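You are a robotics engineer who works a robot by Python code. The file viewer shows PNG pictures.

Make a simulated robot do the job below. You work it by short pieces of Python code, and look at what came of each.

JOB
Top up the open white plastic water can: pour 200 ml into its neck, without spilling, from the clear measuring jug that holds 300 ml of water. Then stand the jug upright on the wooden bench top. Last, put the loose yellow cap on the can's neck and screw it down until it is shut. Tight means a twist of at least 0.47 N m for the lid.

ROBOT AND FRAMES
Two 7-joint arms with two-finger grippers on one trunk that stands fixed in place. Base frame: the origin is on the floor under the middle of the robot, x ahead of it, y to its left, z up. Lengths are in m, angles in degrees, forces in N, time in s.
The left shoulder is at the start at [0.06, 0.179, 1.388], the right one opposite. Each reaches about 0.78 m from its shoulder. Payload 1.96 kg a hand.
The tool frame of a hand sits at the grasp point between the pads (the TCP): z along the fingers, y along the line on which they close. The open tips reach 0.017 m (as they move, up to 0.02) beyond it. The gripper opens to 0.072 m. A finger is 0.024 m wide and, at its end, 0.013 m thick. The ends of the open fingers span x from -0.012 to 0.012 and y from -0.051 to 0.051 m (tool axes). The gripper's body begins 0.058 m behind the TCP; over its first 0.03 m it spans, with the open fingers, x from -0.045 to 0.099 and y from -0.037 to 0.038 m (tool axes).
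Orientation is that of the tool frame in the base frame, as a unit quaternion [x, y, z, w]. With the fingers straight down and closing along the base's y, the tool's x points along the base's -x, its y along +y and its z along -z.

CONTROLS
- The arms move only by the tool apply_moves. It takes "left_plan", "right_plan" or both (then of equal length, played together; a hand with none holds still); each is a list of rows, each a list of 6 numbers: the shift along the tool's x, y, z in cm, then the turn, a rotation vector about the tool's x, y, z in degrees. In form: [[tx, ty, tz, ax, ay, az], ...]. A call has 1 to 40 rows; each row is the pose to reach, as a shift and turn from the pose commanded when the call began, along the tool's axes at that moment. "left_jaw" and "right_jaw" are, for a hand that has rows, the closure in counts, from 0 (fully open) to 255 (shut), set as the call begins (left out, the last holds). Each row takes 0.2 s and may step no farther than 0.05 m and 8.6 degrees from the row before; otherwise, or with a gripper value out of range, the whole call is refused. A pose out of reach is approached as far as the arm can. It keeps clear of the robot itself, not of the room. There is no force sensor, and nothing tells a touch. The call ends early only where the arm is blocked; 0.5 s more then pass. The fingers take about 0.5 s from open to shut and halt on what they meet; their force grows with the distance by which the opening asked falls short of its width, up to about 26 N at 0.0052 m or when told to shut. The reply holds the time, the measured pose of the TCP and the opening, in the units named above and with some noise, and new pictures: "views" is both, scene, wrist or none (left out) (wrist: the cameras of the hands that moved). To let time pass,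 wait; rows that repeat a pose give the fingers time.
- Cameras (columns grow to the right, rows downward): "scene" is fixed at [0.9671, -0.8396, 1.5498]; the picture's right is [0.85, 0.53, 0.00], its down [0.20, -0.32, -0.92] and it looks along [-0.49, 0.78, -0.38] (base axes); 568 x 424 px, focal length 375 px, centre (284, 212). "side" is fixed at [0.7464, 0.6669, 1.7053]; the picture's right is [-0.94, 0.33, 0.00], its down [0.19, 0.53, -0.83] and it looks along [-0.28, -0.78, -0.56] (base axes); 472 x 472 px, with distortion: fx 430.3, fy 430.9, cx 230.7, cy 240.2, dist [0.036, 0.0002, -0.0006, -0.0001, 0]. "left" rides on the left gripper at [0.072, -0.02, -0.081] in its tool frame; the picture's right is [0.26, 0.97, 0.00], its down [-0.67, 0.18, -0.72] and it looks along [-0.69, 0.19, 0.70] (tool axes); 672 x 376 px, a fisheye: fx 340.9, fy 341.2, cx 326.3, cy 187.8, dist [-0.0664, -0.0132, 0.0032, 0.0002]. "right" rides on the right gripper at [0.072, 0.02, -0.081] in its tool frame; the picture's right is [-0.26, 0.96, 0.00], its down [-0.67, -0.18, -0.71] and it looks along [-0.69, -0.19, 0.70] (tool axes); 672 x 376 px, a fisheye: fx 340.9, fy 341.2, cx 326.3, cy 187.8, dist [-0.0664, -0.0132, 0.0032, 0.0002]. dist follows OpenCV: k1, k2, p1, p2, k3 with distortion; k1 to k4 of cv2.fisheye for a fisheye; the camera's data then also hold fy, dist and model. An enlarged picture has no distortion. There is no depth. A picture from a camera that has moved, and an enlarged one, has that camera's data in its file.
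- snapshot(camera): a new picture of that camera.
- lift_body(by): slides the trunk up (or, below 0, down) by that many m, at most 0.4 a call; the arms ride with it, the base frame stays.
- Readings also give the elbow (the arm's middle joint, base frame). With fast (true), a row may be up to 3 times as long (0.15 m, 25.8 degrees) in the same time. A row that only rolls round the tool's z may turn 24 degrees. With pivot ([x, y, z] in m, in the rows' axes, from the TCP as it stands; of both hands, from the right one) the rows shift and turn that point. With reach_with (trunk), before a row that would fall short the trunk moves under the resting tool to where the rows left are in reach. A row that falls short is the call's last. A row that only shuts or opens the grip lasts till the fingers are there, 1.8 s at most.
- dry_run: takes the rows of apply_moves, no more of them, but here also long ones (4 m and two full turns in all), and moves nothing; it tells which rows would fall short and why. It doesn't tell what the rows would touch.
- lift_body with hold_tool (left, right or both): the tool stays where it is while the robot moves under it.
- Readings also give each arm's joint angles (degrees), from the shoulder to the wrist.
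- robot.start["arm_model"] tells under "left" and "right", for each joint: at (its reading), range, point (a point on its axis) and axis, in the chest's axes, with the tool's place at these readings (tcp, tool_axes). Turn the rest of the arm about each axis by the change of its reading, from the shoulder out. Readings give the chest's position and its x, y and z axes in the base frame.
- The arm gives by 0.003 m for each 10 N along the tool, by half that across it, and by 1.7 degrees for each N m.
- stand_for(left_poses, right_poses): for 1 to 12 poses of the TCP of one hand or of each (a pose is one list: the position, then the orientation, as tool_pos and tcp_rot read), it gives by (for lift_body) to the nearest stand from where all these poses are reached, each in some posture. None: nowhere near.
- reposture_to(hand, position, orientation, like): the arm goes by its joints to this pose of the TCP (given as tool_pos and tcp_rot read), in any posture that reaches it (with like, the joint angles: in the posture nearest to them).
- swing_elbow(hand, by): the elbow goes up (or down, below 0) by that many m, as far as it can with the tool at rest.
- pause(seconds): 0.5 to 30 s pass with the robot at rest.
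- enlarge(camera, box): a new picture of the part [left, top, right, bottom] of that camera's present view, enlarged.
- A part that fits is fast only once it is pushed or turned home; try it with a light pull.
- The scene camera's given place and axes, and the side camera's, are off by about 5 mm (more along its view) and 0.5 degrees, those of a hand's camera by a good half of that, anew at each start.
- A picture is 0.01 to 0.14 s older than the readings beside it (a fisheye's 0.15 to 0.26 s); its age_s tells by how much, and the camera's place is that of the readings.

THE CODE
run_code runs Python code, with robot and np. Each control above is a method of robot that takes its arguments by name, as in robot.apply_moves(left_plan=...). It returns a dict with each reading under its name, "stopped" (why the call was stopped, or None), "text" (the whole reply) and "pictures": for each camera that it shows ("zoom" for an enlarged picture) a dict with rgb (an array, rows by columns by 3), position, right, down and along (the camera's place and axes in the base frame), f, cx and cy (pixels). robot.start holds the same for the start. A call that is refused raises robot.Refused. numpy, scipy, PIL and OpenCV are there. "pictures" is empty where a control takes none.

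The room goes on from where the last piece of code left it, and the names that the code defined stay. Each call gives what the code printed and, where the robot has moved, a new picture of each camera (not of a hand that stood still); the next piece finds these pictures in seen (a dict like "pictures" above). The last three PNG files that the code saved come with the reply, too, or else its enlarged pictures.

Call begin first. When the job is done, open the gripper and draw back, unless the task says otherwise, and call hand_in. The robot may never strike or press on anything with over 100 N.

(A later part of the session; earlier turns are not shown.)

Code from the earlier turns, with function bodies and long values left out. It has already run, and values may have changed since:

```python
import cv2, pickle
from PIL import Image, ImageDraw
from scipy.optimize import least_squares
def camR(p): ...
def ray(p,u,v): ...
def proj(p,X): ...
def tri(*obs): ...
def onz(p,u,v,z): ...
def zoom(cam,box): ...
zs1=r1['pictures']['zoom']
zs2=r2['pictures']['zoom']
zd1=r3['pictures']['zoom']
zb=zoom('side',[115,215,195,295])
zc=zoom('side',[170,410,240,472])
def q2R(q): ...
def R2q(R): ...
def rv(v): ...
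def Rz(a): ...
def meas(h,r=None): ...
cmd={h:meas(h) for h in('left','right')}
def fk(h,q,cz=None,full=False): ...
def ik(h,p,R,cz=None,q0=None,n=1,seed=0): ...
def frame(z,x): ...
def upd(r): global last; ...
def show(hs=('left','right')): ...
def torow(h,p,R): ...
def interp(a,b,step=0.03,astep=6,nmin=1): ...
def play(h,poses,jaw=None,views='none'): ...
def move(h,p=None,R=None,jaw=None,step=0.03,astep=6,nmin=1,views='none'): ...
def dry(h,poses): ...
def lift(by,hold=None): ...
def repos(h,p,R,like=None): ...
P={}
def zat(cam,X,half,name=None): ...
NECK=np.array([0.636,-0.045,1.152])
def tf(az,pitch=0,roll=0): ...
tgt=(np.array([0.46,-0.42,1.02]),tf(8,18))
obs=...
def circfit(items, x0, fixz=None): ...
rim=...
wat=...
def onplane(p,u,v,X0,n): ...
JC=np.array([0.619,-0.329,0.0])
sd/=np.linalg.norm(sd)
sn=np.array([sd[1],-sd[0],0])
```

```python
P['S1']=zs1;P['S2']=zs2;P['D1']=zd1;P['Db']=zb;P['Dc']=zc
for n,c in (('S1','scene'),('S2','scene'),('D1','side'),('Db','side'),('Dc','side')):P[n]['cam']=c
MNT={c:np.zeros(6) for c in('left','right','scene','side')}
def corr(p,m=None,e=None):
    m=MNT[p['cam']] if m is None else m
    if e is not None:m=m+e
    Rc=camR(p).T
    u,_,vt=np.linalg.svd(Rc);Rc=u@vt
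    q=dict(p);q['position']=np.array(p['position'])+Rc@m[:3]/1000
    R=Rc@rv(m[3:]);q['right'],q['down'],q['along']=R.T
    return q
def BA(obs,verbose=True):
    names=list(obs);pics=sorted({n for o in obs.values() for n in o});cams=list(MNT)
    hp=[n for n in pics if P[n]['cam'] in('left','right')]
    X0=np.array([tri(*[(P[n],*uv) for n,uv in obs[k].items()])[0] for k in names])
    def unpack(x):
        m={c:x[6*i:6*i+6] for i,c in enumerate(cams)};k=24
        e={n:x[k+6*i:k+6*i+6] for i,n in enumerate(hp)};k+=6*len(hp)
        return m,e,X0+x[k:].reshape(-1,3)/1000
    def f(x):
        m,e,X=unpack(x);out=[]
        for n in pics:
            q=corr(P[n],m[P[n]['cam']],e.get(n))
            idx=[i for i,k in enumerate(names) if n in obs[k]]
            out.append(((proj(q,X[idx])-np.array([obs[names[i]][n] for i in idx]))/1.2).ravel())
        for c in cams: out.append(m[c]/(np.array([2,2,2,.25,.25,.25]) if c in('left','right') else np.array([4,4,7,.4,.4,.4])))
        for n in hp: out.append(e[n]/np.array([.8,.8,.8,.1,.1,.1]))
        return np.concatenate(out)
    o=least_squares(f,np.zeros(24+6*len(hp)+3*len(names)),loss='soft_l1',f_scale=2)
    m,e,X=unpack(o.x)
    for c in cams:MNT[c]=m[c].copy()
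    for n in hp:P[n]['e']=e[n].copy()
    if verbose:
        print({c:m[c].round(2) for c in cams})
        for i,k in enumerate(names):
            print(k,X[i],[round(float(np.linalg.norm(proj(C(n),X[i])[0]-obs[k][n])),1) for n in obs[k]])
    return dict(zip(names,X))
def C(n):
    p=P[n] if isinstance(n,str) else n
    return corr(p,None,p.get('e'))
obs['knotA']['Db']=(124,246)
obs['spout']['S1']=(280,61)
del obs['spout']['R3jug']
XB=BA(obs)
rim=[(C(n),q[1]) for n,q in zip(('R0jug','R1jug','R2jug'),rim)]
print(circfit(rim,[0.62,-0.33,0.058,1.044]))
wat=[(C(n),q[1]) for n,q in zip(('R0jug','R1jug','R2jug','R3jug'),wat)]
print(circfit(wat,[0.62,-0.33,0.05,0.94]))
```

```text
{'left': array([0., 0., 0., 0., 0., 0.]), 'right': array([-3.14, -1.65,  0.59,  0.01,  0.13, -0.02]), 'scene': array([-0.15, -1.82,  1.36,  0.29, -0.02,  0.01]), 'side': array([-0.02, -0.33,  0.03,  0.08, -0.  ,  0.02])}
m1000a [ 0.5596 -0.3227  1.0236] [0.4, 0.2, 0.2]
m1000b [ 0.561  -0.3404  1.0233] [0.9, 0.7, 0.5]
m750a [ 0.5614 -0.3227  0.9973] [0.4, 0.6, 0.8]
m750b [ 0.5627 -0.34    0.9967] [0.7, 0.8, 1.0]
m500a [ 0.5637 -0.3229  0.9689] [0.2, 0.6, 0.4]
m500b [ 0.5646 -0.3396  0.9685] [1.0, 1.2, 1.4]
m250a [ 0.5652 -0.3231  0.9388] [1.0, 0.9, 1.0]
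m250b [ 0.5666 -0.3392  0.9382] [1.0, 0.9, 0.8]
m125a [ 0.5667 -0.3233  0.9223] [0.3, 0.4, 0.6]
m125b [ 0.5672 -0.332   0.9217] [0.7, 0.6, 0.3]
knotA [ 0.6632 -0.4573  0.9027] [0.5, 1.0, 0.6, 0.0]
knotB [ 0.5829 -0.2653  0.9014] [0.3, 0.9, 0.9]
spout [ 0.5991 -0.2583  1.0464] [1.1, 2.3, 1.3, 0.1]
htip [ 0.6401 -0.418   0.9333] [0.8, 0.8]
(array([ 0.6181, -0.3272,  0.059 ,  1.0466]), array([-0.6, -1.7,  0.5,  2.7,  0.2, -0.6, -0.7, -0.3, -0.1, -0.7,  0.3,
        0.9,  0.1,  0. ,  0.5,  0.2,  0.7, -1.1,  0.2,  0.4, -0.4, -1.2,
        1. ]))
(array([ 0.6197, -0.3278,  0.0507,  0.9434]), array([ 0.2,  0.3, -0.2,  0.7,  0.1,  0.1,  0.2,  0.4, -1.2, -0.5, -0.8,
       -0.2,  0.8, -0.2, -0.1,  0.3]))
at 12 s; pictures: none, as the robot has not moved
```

```python
JC=np.array([0.619,-0.3278,0.0]);sd=XB['spout']-XB['htip'];sd[2]=0;sd/=np.linalg.norm(sd);print(np.degrees(np.arctan2(sd[1],sd[0])))
sn=np.array([sd[1],-sd[0],0]);print((XB['spout']-JC)@sn,(XB['htip']-JC)@sn)
for nm,pts in (('R3jug',[(48,272),(405,170),(412,182),(418,212),(480,172),(478,200),(515,240),(540,235),(526,330),(556,330),(541,425),(570,425),(559,446)]),('R2jug',[(54,270),(500,250),(528,240),(514,320),(541,320),(530,395),(554,395)])):
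  for q in pts:
    X=onplane(C(nm),*q,JC,sn);print(nm,q,round((X-JC)@sd,4),round(X[2],4))
move('right',[0.52,-0.475,1.0],tf(14,0));show(['right'])
zat('right',[0.635,-0.39,0.97],100,'R4jug')
# left hand: look at the neck from closer
move('left',[0.50,0.02,1.33]);show(['left'])
zat('left',NECK,40,'L1neck')
```

```text
104.36792556809891
-0.0019871666247510376 -0.0019871666247510376
R3jug (48, 272) 0.0737 1.0471
R3jug (405, 170) -0.0579 1.0475
R3jug (412, 182) -0.0593 1.0432
R3jug (418, 212) -0.0589 1.0333
R3jug (480, 172) -0.0826 1.0404
R3jug (478, 200) -0.0801 1.0318
R3jug (515, 240) -0.0901 1.0154
R3jug (540, 235) -0.099 1.0148
R3jug (526, 330) -0.0881 0.9824
R3jug (556, 330) -0.099 0.9794
R3jug (541, 425) -0.087 0.943
R3jug (570, 425) -0.0982 0.94
R3jug (559, 446) -0.0925 0.9321
R2jug (54, 270) 0.0738 1.0445
R2jug (500, 250) -0.0899 1.0171
R2jug (528, 240) -0.1004 1.0194
R2jug (514, 320) -0.0888 0.9821
R2jug (541, 320) -0.0988 0.9798
R2jug (530, 395) -0.0879 0.9394
R2jug (554, 395) -0.0973 0.9373
t 13.5 stopped None chest z 1.1778
right [ 0.5189 -0.4768  0.9992] err mm [-1.1 -1.8 -0.8] rot err [0.24 0.03 0.05] w 0.0718 q [91.3, 86.6, 55.1, 86.1, 60.7, 40.4, 29.1] elb [0.081, -0.4473, 1.1766]
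t 15.0 stopped None chest z 1.179
left [0.4981 0.0205 1.3292] err mm [-1.9  0.5 -0.8] rot err [ 0.23 -0.   -0.  ] w 0.0721 q [3.1, 43.0, 65.8, 37.2, 136.9, -114.6, -145.8] elb [0.256, 0.1569, 1.365]
at 15 s; pictures: scene, right, left, side, 030_zoom.png, 033_zoom.png
```

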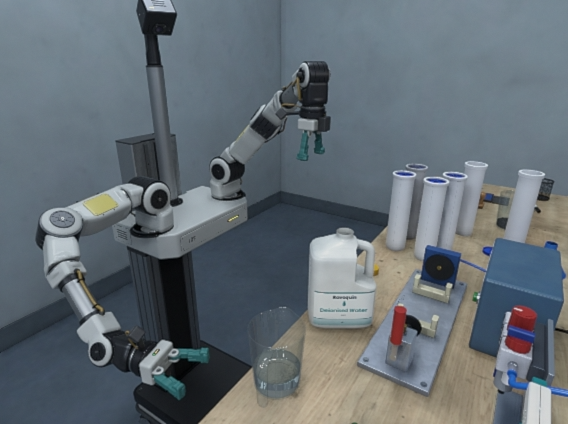

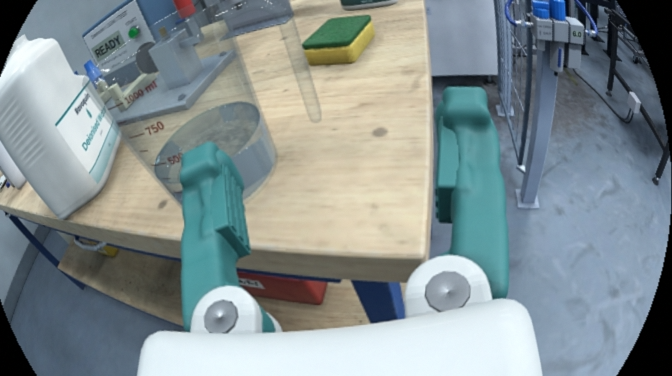

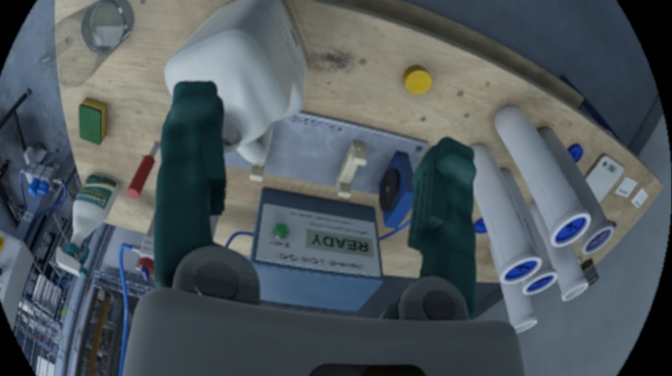

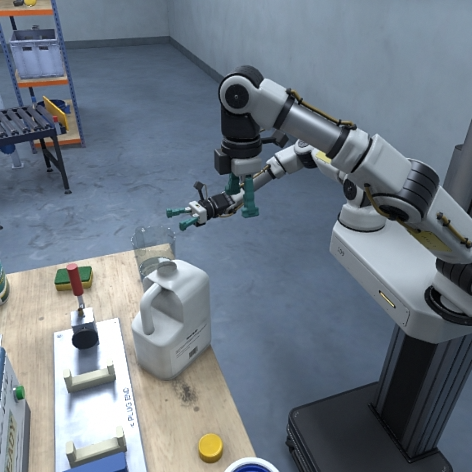

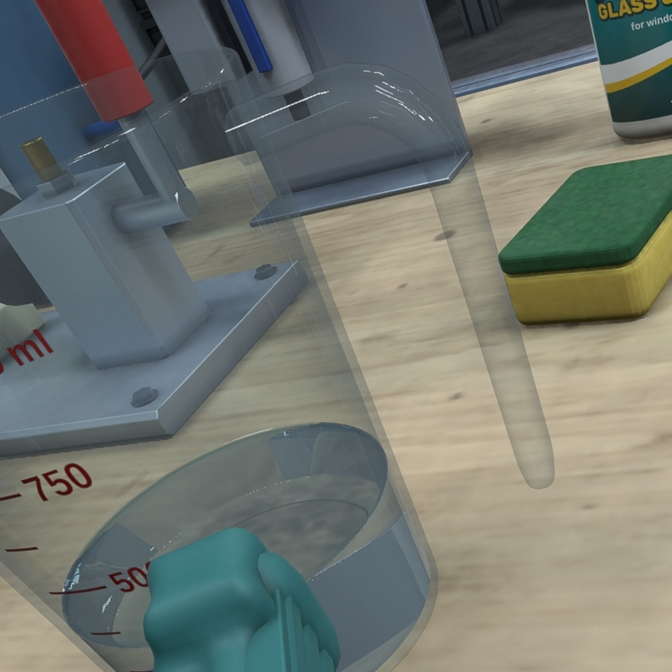

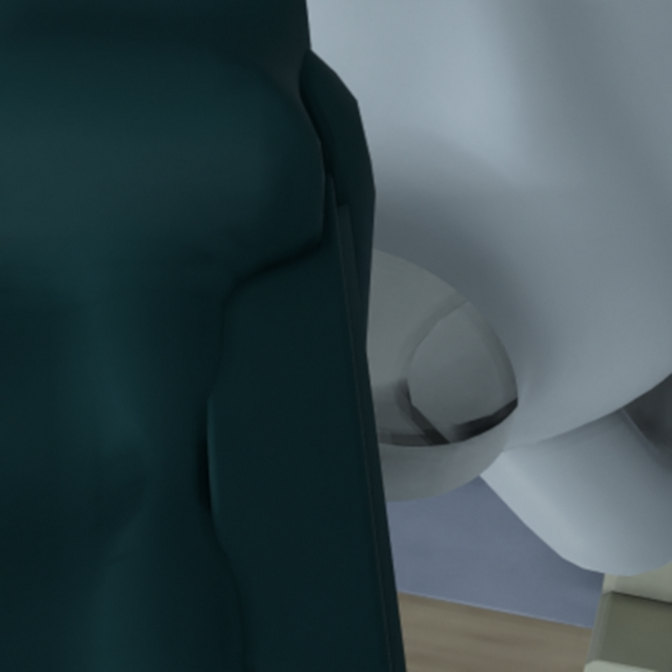

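```python
tp=np.array([0.44,0.08,1.27]);Rl=tf(-25,0)
sols=ik('left',tp,Rl,n=14)
for q,m in sols: print(q.round(0),round(m),fk('left',q,None,True)[2][3])
print('cap pick')
def tilt(az,al,roll=0):
    # fingers point al degrees off straight down, toward azimuth az; camera (tool x) on the upper/far side
    a=np.radians(az);b=np.radians(al)
    z=np.array([np.cos(a)*np.sin(b),np.sin(a)*np.sin(b),-np.cos(b)])
    x=np.array([np.cos(a)*np.cos(b),np.sin(a)*np.cos(b),np.sin(b)])
    return frame(z,x)@Rz(roll)
for roll in (0,180):
  for q,m in ik('left',np.array([0.627,0.217,0.915]),tilt(0,30,roll),1.1,n=6): print(roll,q.round(0),round(m),fk('left',q,1.1,True)[2][3])
```

```text
cap pick
0 [  29.   52.   35.   85.  -53.   25. -149.] 23 [0.2705 0.2726 1.2429]
0 [ 48. 112. 108.  85.  51. -79.  30.] 36 [0.2532 0.3449 1.0098]
0 [ 51.  90.  86.  85.  72. -62.  40.] 53 [0.2559 0.3651 1.1001]
0 [ -19.   52.  -34.   85. -119.  -28.  -46.] 45 [0.2833 0.1206 1.2439]
0 [ 46.  70.  66.  85.  92. -44.  43.] 62 [0.2616 0.3414 1.1785]
180 [ 18.  48.  19.  85. -28.  20.  15.] 35 [0.2743 0.236  1.2565]
180 [-16.  51. -30.  85.  56.  26. -44.] 29 [0.2828 0.1294 1.248 ]
180 [  45.   69.   64.   85.   93.  -44. -137.] 35 [0.262  0.3392 1.182 ]
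at 15 s; pictures: none, as the robot has not moved
```

```python
def camtool(h):
    p=robot.start['pictures'][h];t,R=meas(h,robot.start)
    pos={'left':np.array([0.072,-0.02,-0.081]),'right':np.array([0.072,0.02,-0.081])}[h]
    Rc=R.T@camR(p).T;u,_,vt=np.linalg.svd(Rc)
    return pos,u@vt
def vcam(h,p,R):
    pos,Rc=camtool(h);q=dict(robot.start['pictures'][h]);q['position']=np.array(p)+R@pos
    q['right'],q['down'],q['along']=(R@Rc).T;q['cam']=h;return q
best=[]
tp=np.array([0.45,0.05,1.235]);Rl=tilt(-42,25,180)
print(proj(vcam('left',tp,Rl),NECK),vcam('left',tp,Rl)['position'])
print(dry('left',[(tp,Rl)]))
```

```text
[[340.1619 176.0006]] [0.3627 0.1017 1.278 ]
every row is in reach
at 15 s; pictures: scene, side
```

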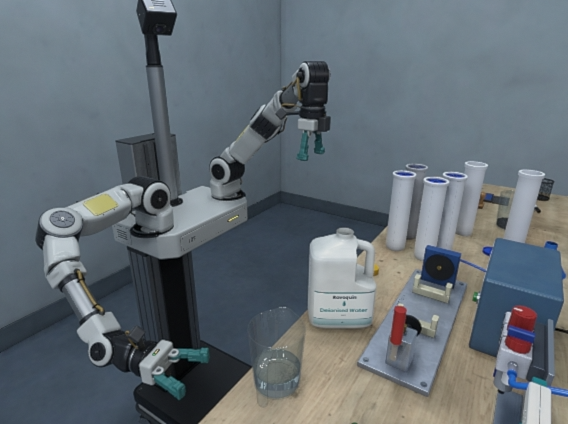

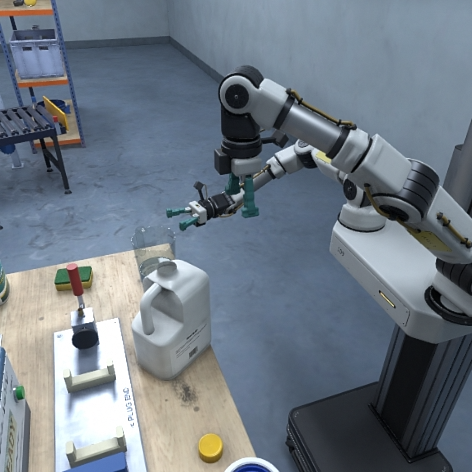

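```python
move('left',[0.47,-0.01,1.33],tilt(-25,10,180));zat('left',NECK,30,'L2neck')
move('left',[0.455,0.05,1.225],tilt(-42,32,180));show(['left'])
zat('left',NECK+[0,0,-0.02],55,'L3neck')
zat('scene',NECK,45,'S3neck')
```

```text
t 18.9 stopped None chest z 1.1765
left [0.4547 0.0503 1.2239] err mm [-0.3  0.3 -1.1] rot err [-0.06 -0.22 -0.2 ] w 0.0721 q [65.0, 56.1, 112.1, 112.5, 121.2, -63.0, -164.8] elb [0.181, 0.3603, 1.3367]
at 19 s; pictures: scene, right, left, side, 039_zoom.png, 042_zoom.png, 044_zoom.png
```

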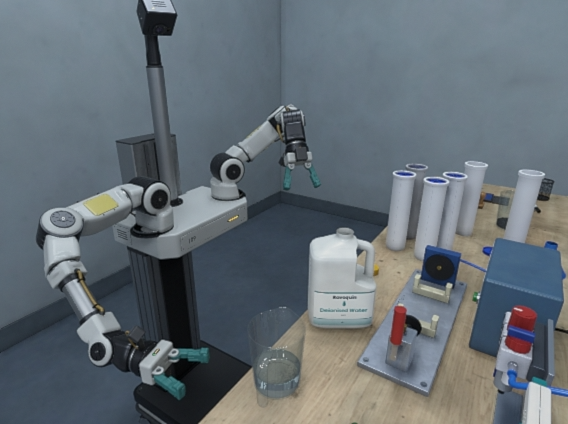

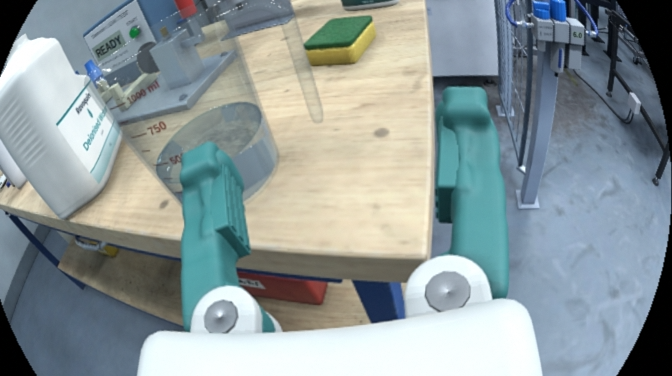

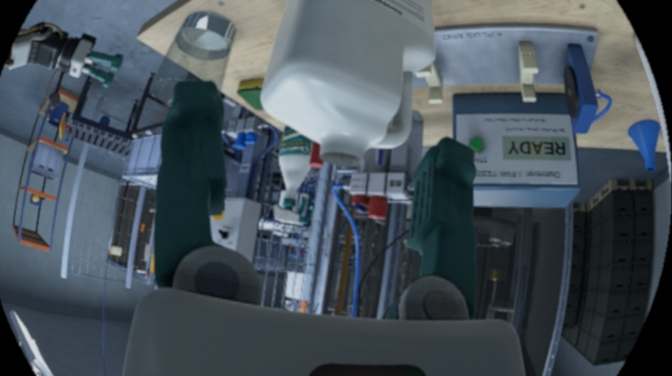

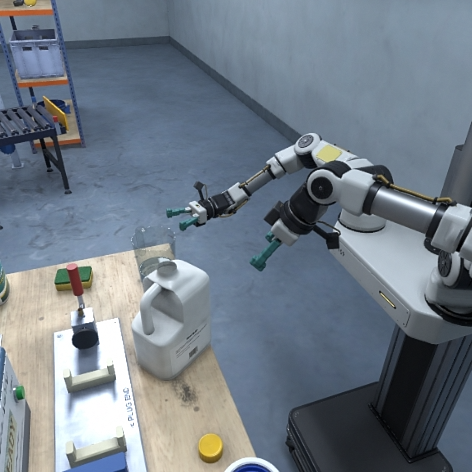

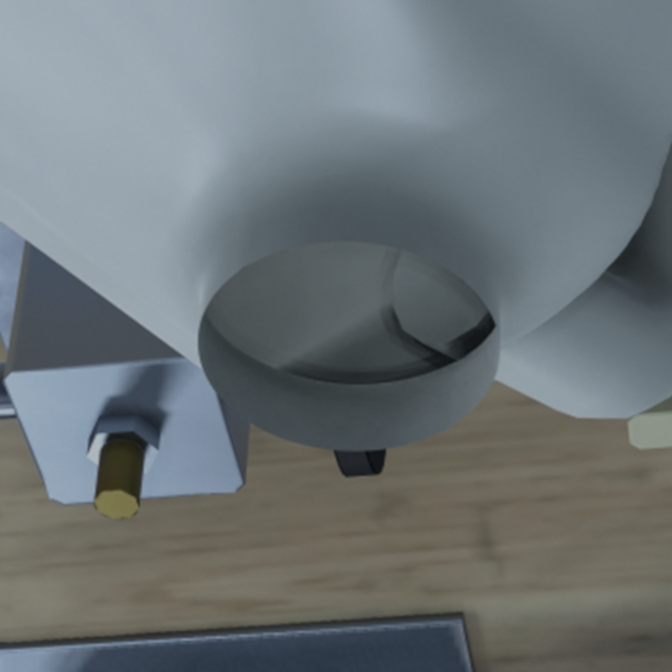

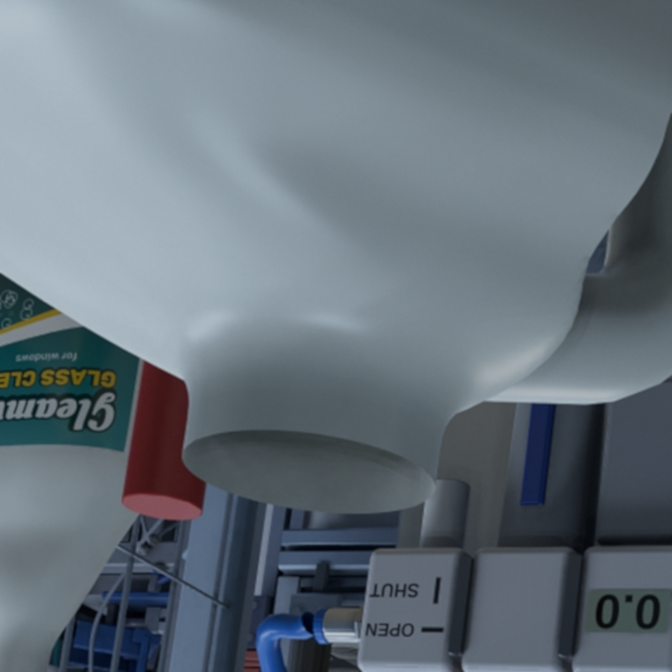

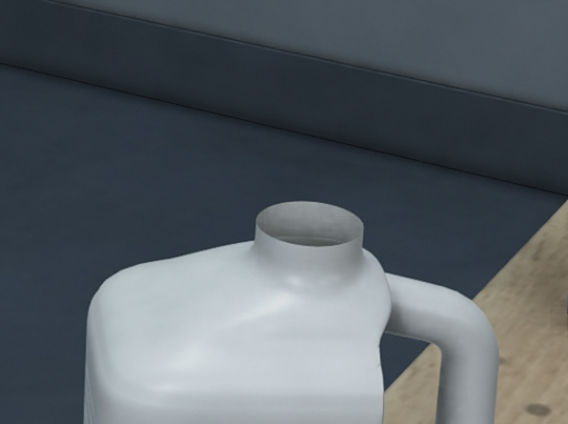

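```python
obs['neck']={'L0neck':(357,360),'R0neck':(331,382),'L2neck':(349,344),'L3neck':(309,472),'S3neck':(309.5,224),'Db':(305,307)}
obs['bolt1']={'L0neck':(150,329),'R2jug':(173,243),'R4jug':(145,395)}
obs['pin']={'L2neck':(117,503),'R2jug':(93,33),'R4jug':(33,142)}
obs['lever']={'L3neck':(163,506),'R3jug':(163,117),'S2':(463,323)}
obs['bolt2']={'R2jug':(253,109),'R4jug':(265,269),'R3jug':(267,362)}
obs['cap']={'L0cap':(339,360),'Dc':(273,262)}
obs['knotC']={'L0cap':(14,245),'Dc':(177,22)}
obs['htip']['R4jug']=(540,487)
obs['m500a']['R4jug']=(50,593);obs['m500b']['R4jug']=(106,588);obs['m750b']['R4jug']=(20,496)
XB=BA(obs)
nk=[(C('L2neck'),[(198,340),(349,240),(500,340),(349,449)]),(C('L3neck'),[(182,455),(300,430),(435,490),(330,513)]),(C('R0neck'),[(193,435),(390,259),(467,330),(270,505)]),(C('L0neck'),[(248,330),(325,255),(467,385),(390,464)])]
print(circfit(nk,list(XB['neck'][:2])+[0.019,XB['neck'][2]]))
```

```text
{'left': array([ 1.37,  1.48,  0.1 , -0.27,  0.06, -0.05]), 'right': array([-3.04, -0.87, -0.12,  0.09,  0.03,  0.09]), 'scene': array([ 1.11,  0.54,  4.55,  0.45, -0.46, -0.63]), 'side': array([-1.72,  2.67, -0.33,  0.19,  0.14,  0.19])}
m1000a [ 0.5586 -0.3227  1.0241] [0.5, 0.1, 0.4]
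m1000b [ 0.56   -0.3404  1.0238] [0.9, 0.6, 0.4]
m750a [ 0.5604 -0.3227  0.9978] [0.4, 0.7, 0.9]
m750b [ 0.5617 -0.34    0.9974] [0.3, 0.8, 1.4, 1.0]
m500a [ 0.5626 -0.3228  0.9695] [0.3, 0.6, 0.5, 0.1]
m500b [ 0.5635 -0.3396  0.9692] [0.7, 1.1, 1.8, 0.8]
m250a [ 0.564  -0.323   0.9395] [1.0, 0.9, 1.0]
m250b [ 0.5653 -0.3391  0.9389] [1.0, 0.9, 0.8]
m125a [ 0.5654 -0.3232  0.9231] [0.3, 0.4, 0.6]
m125b [ 0.566  -0.3319  0.9225] [0.8, 0.6, 0.3]
knotA [ 0.6615 -0.4572  0.9034] [0.8, 1.1, 0.8, 0.4]
knotB [ 0.5816 -0.2653  0.9025] [0.2, 0.8, 0.7]
spout [ 0.5979 -0.2585  1.0473] [1.3, 2.9, 1.0, 2.5]
htip [ 0.6387 -0.4177  0.9338] [1.1, 1.3, 0.2]
neck [ 0.6355 -0.0428  1.1567] [0.3, 0.2, 0.7, 0.7, 1.4, 0.3]
bolt1 [ 0.7638 -0.1734  0.9161] [0.2, 0.9, 0.4]
pin [ 0.8282 -0.137   1.0156] [0.9, 0.6, 1.9]
lever [ 0.8269 -0.1963  1.0964] [1.2, 2.4, 1.2]
bolt2 [ 0.8933 -0.1742  0.9171] [0.2, 0.7, 0.8]
cap [0.6302 0.2207 0.9245] [0.5, 0.5]
knotC [0.6314 0.1249 0.9049] [0.5, 0.6]
(array([ 0.6363, -0.043 ,  0.0211,  1.1566]), array([ 0.1,  0.4, -0. , -0.1, -0.3,  0.1,  0.5, -0.3, -0.1, -0. ,  0.2,
       -0.1,  0.3, -0.1, -0.7,  0.2]))
at 19 s; pictures: none, as the robot has not moved
```

```python
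NECK=np.array([0.636,-0.043,1.1566])
RG=tf(14,0);zg=RG[:,2]
HG=np.array([0.6402,-0.4183,0.987])
move('right',HG-0.06*zg,RG,jaw=138,step=0.02,nmin=5);show(['right'])
zat('right',HG+[0,0,-0.01]-0.02*zg,110,'R5jug')
zat('scene',HG-0.04*zg,55,'S4')
```

```text
t 20.2 stopped None chest z 1.1776
right [ 0.5812 -0.4336  0.9874] err mm [-0.8 -0.8  0.4] rot err [0.07 0.09 0.22] w 0.0325 q [82.0, 92.6, 59.7, 81.3, 64.8, 33.4, 23.3] elb [0.128, -0.4404, 1.1467]
at 20 s; pictures: scene, right, side, 048_zoom.png, 050_zoom.png
```

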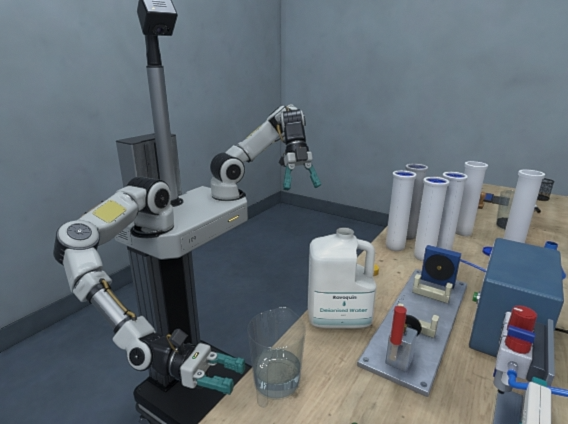

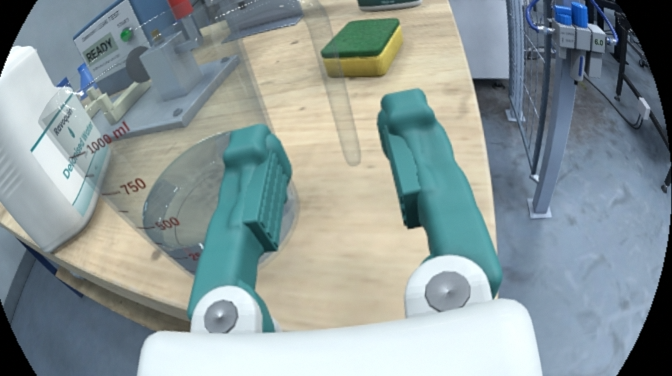

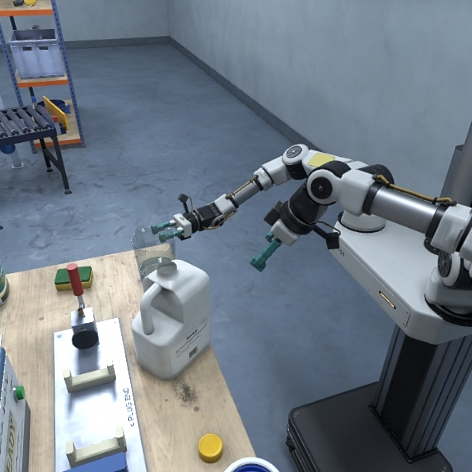

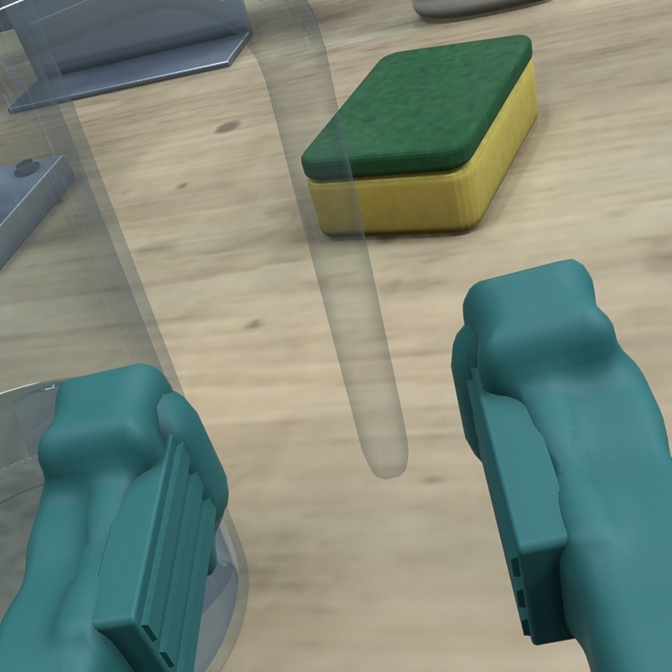

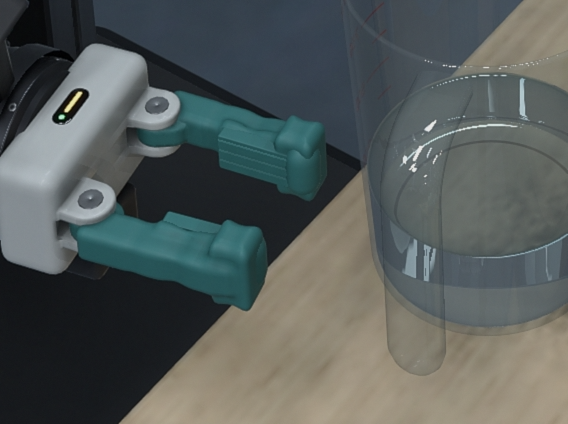

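```python
move('right',jaw=218,nmin=5);show(['right'])
t,R=cmd['right']
z=zat('right',t,90,'Rf')
im=np.ascontiguousarray(z['rgb']).copy()
q=corr(z)
for zz in (-0.03,-0.02,-0.01,0,0.01,0.02):
    for xx,col in ((0.012,(255,0,0)),(0,(255,255,0))):
        u,v=proj(q,t+R@[xx,0,zz])[0];cv2.circle(im,(int(u),int(v)),3,col,-1)
        if xx:cv2.putText(im,str(int(zz*1000)),(int(u)+5,int(v)),0,0.45,col,1)
Image.fromarray(im).save('a.png')
z=zat('scene',t,25);Image.fromarray(z['rgb']).save('b.png')
z=zat('left',t,25);Image.fromarray(z['rgb']).save('c.png')
```

```text
t 21.8 stopped None chest z 1.1776
right [ 0.5814 -0.4338  0.9872] err mm [-0.6 -1.   0.2] rot err [0.22 0.19 0.05] w 0.0099 q [81.9, 92.6, 59.7, 81.2, 64.8, 33.4, 23.4] elb [0.128, -0.4404, 1.1467]
at 22 s; pictures: scene, right, side, a.png, b.png, c.png
```

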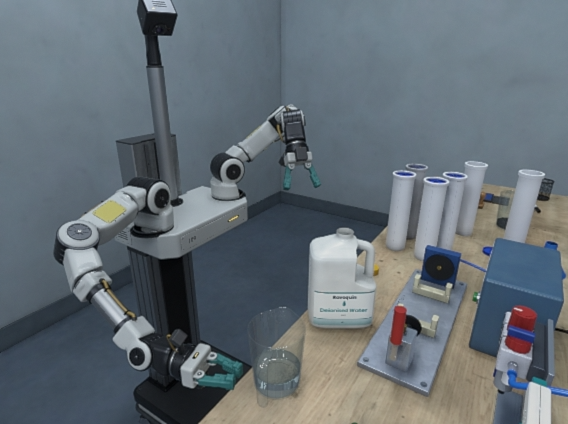

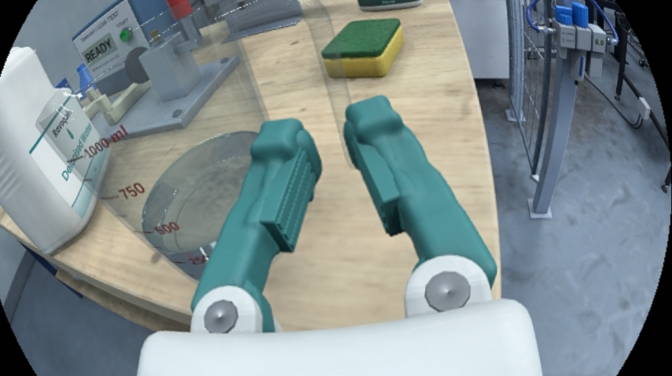

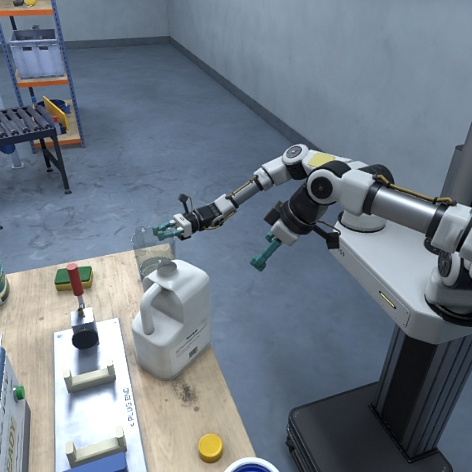

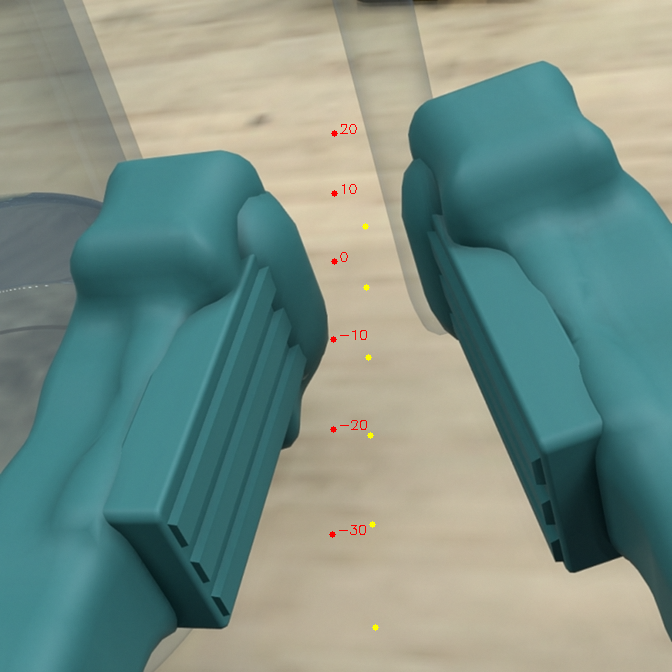

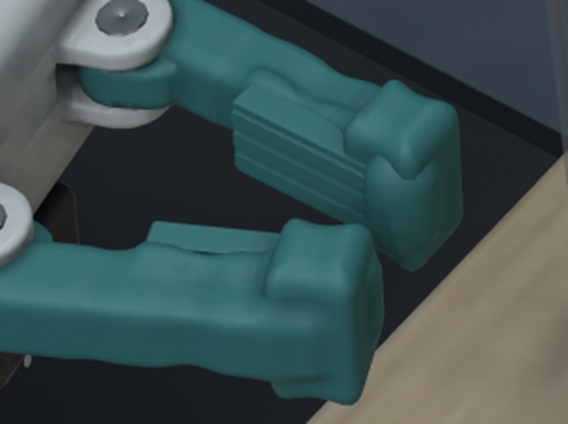

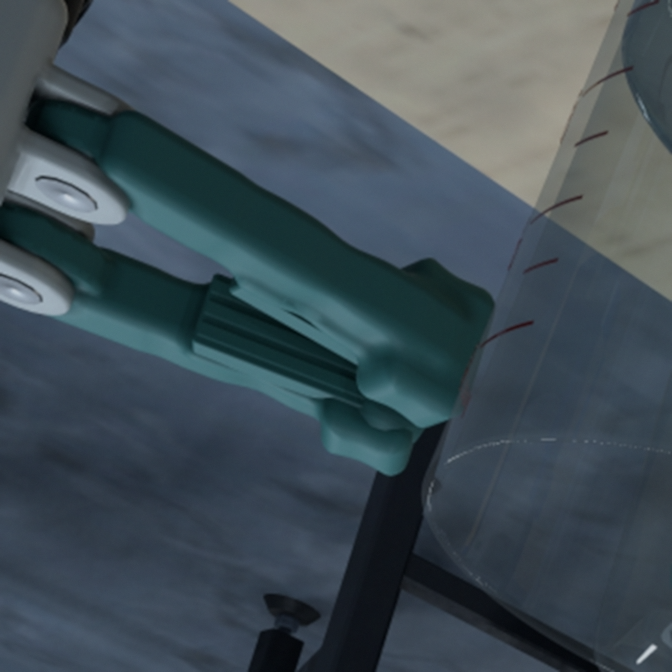

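```python
move('right',jaw=138,nmin=4)
move('right',HG-0.03*zg,RG,step=0.01)
move('right',HG-0.003*zg,RG,step=0.007);show(['right'])
t,R=cmd['right']
z=zat('right',t,120,'R6')
z=zat('scene',t+[0,0.02,0],45)
z=zat('side',t+[0,0.02,0],40)
```

```text
t 25.6 stopped None chest z 1.1776
right [ 0.6375 -0.4211  0.9867] err mm [ 0.2 -2.1 -0.3] rot err [0.29 0.28 0.14] w 0.0331 q [70.2, 94.9, 60.9, 68.4, 65.3, 32.7, 27.2] elb [0.179, -0.4221, 1.1366]
at 26 s; pictures: scene, right, side, 064_zoom.png, 066_zoom.png, 068_zoom.png
```

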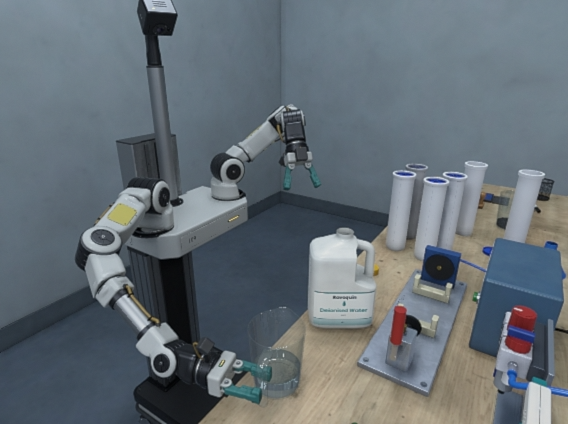

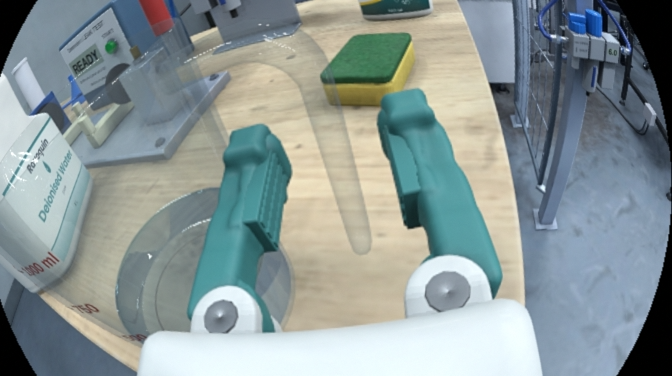

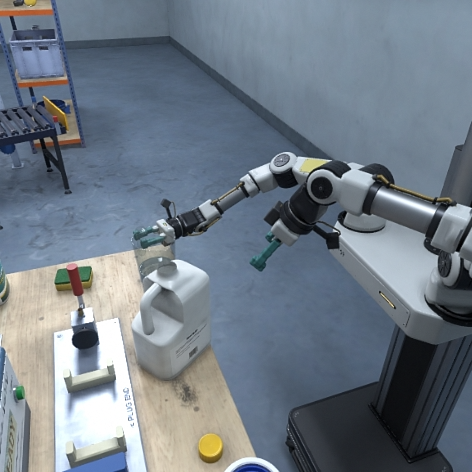

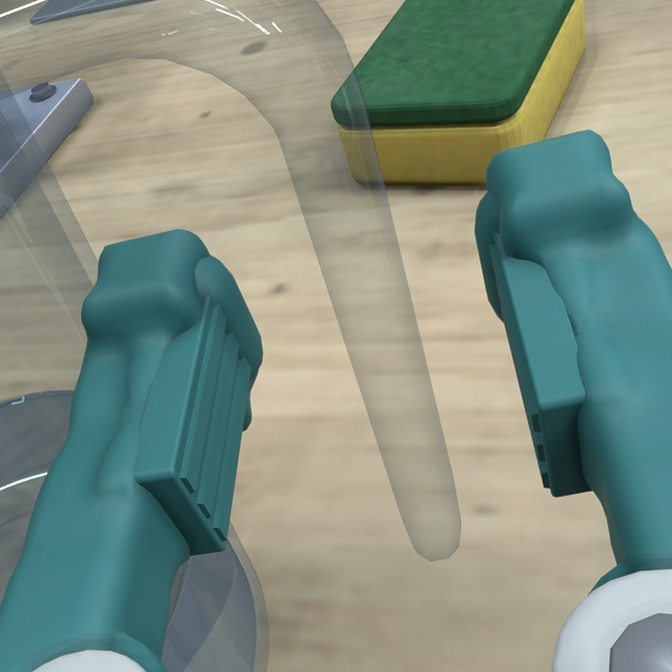

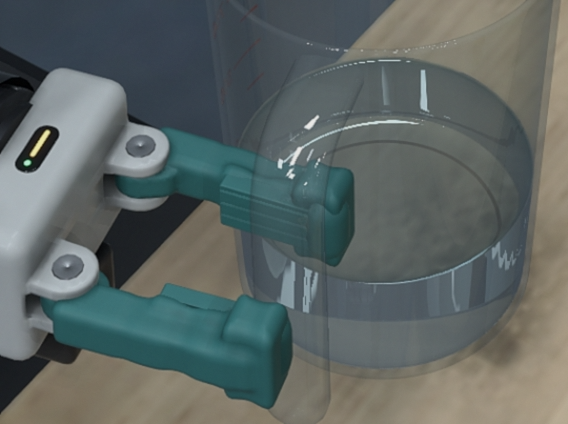

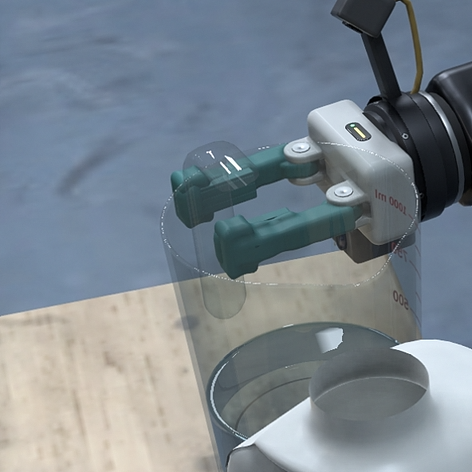

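```python
move('right',jaw=195,nmin=3)
move('right',jaw=255,nmin=5);show(['right'])
t,R=cmd['right']
z=zat('right',t,120,'R7')
z=zat('scene',JC+[0,-0.02,0.97],70,'S7')
z=zat('left',JC+[0,-0.02,0.96],50,'L7')
```

```text
t 28.3 stopped None chest z 1.1776
right [ 0.6367 -0.4187  0.9874] err mm [-0.6  0.3  0.4] rot err [ 0.08  0.01 -0.11] w 0.01 q [70.3, 95.0, 61.0, 68.6, 65.3, 32.7, 26.8] elb [0.1794, -0.4224, 1.136]
at 28 s; pictures: scene, right, side, 073_zoom.png, 075_zoom.png, 077_zoom.png
```

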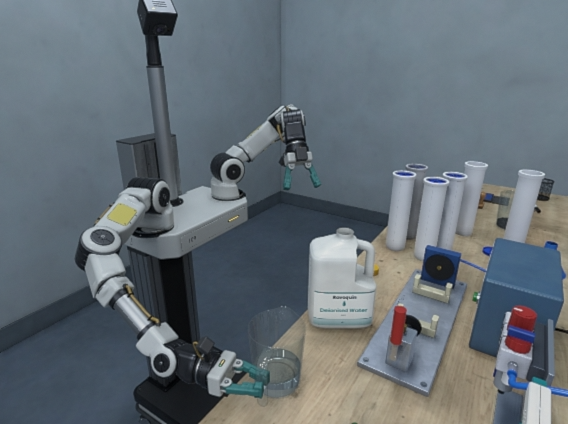

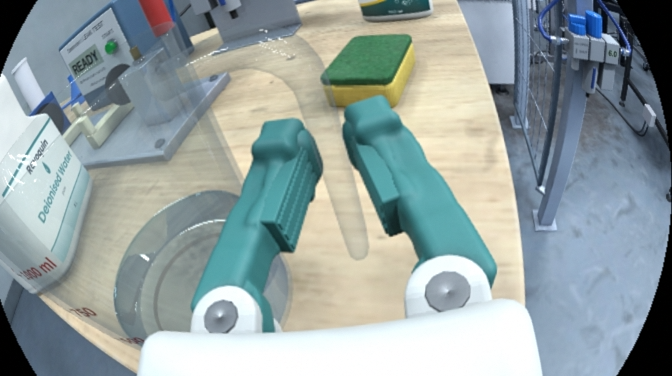

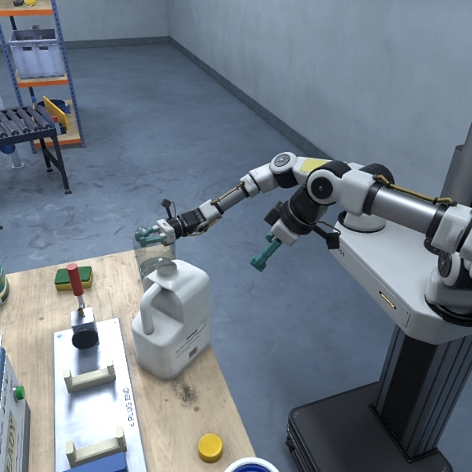

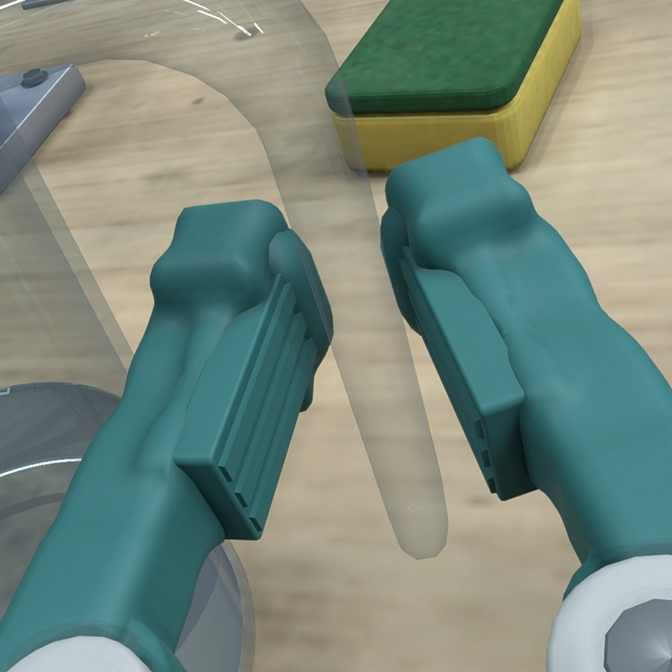

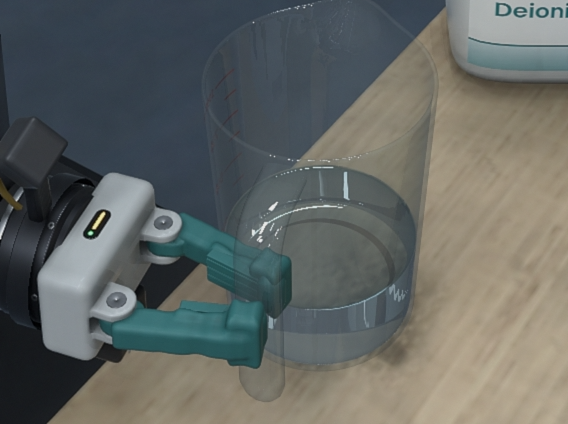

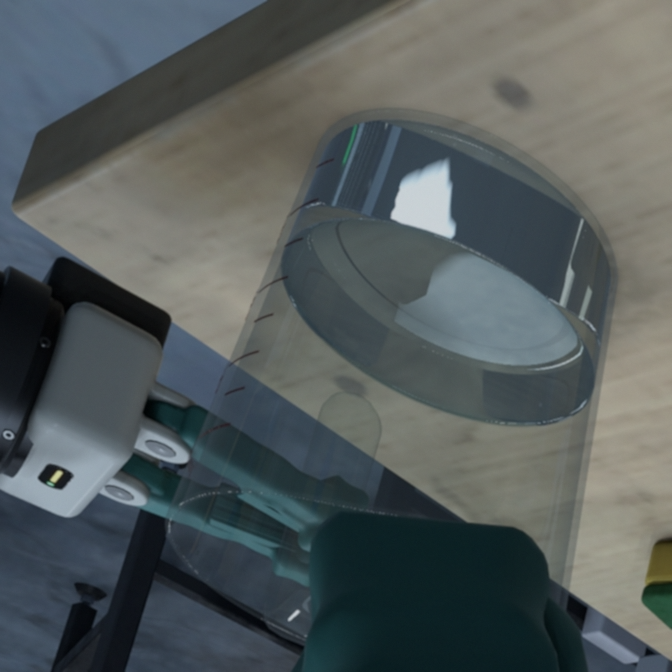

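```python
def snap(cam): return upd(robot.snapshot(camera=cam))['pictures'][cam]
def zbox(cam,b,name):
    z=zoom(cam,b);z['cam']=cam;P[name]=z;return z
BOXM=[0,200,176,376];BOXH=[250,20,490,260]
zbox('right',BOXM,'M0');zbox('right',[130,0,400,270],'H0');G0=(cmd['right'][0].copy(),cmd['right'][1].copy())
move('right',cmd['right'][0]+[0,0,0.012],step=0.002);upd(robot.pause(seconds=1));show(['right'])
zbox('right',BOXM,'M1');zbox('right',[130,0,400,270],'H1')
Image.fromarray(np.hstack([P['M0']['rgb'],P['M1']['rgb']])).save('a.png')
Image.fromarray(np.hstack([P['H0']['rgb'],P['H1']['rgb']])).save('b.png')
z=zat('left',JC+[0,-0.02,0.96],50,'L8');Image.fromarray(z['rgb']).save('c.png')
```

```text
t 31.0 stopped None chest z 1.1776
right [ 0.6371 -0.4204  0.9988] err mm [-0.2 -1.4 -0.2] rot err [-0.65  0.    0.14] w 0.01 q [71.1, 93.6, 61.6, 70.2, 65.6, 31.7, 26.5] elb [0.1742, -0.422, 1.1423]
at 31 s; pictures: scene, right, side, a.png, b.png, c.png
```

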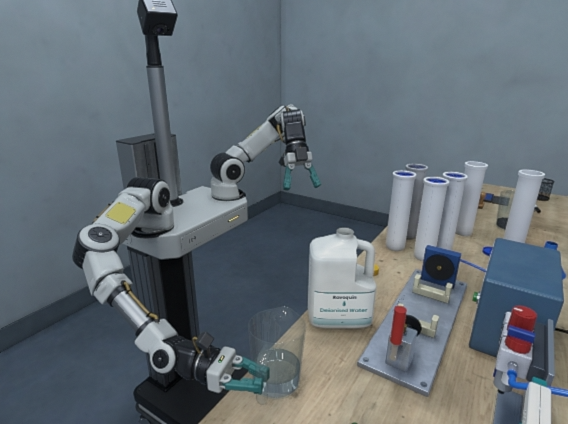

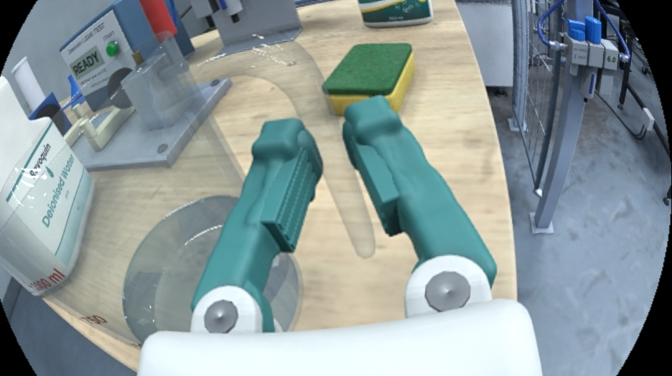

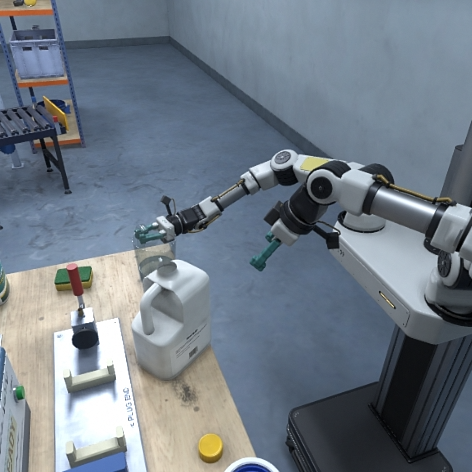

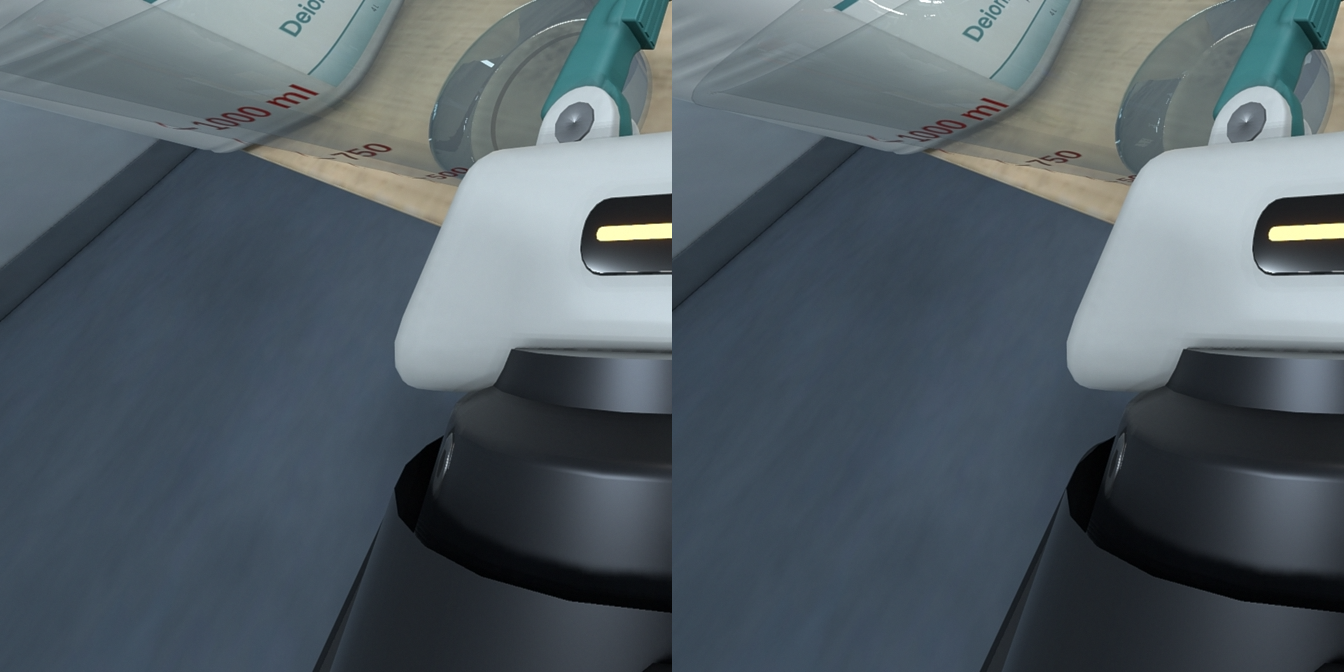

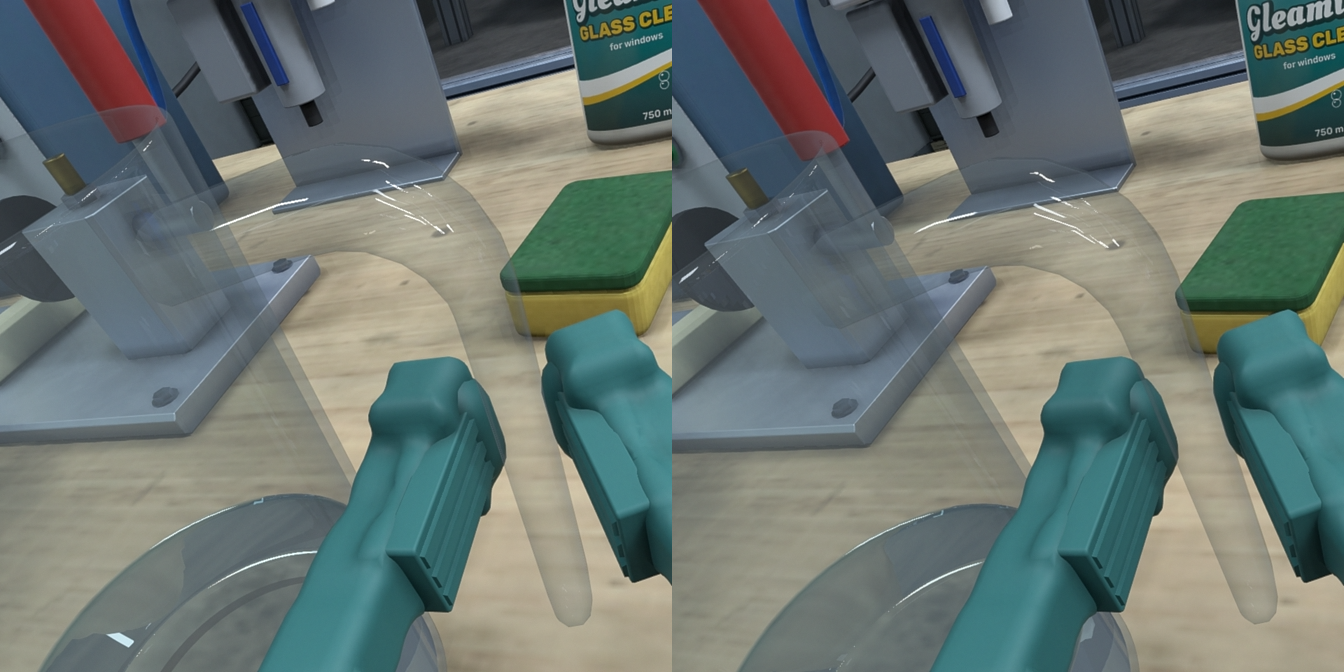

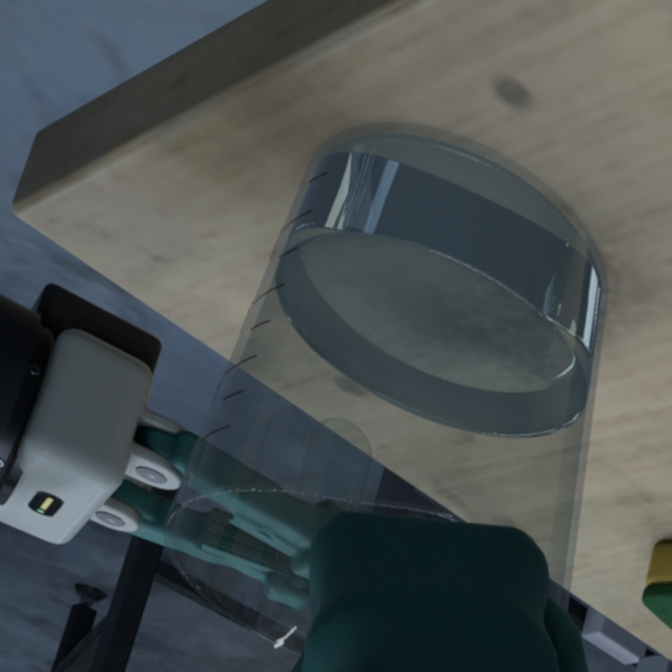

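```python
move('right',cmd['right'][0]+[0,0,0.018],step=0.003);upd(robot.pause(seconds=1));show(['right'])
zbox('right',BOXM,'M2');zbox('right',[130,0,400,270],'H2')
upd(robot.pause(seconds=5));zbox('right',BOXM,'M3');zbox('right',[130,0,400,270],'H3');show(['right'])
Image.fromarray(np.vstack([P[k]['rgb'][:220] for k in('M1','M2','M3')])).save('a.png')
Image.fromarray(np.hstack([P['H2']['rgb'],P['H3']['rgb']])).save('b.png')
z=zat('left',JC+[0,-0.02,0.98],50,'L9');Image.fromarray(z['rgb']).save('c.png')
```

```text
t 33.7 stopped None chest z 1.1768
right [ 0.637  -0.4203  1.0163] err mm [-0.3 -1.3 -0.7] rot err [0.14 0.18 0.13] w 0.0105 q [72.1, 91.4, 62.5, 72.5, 66.4, 30.3, 27.6] elb [0.1728, -0.4236, 1.1579]
t 38.7 stopped None chest z 1.1768
right [ 0.637  -0.4203  1.0163] err mm [-0.3 -1.3 -0.7] rot err [0.22 0.19 0.21] w 0.0105 q [72.1, 91.4, 62.5, 72.5, 66.4, 30.3, 27.6] elb [0.1728, -0.4236, 1.1579]
at 39 s; pictures: scene, right, side, a.png, b.png, c.png
```

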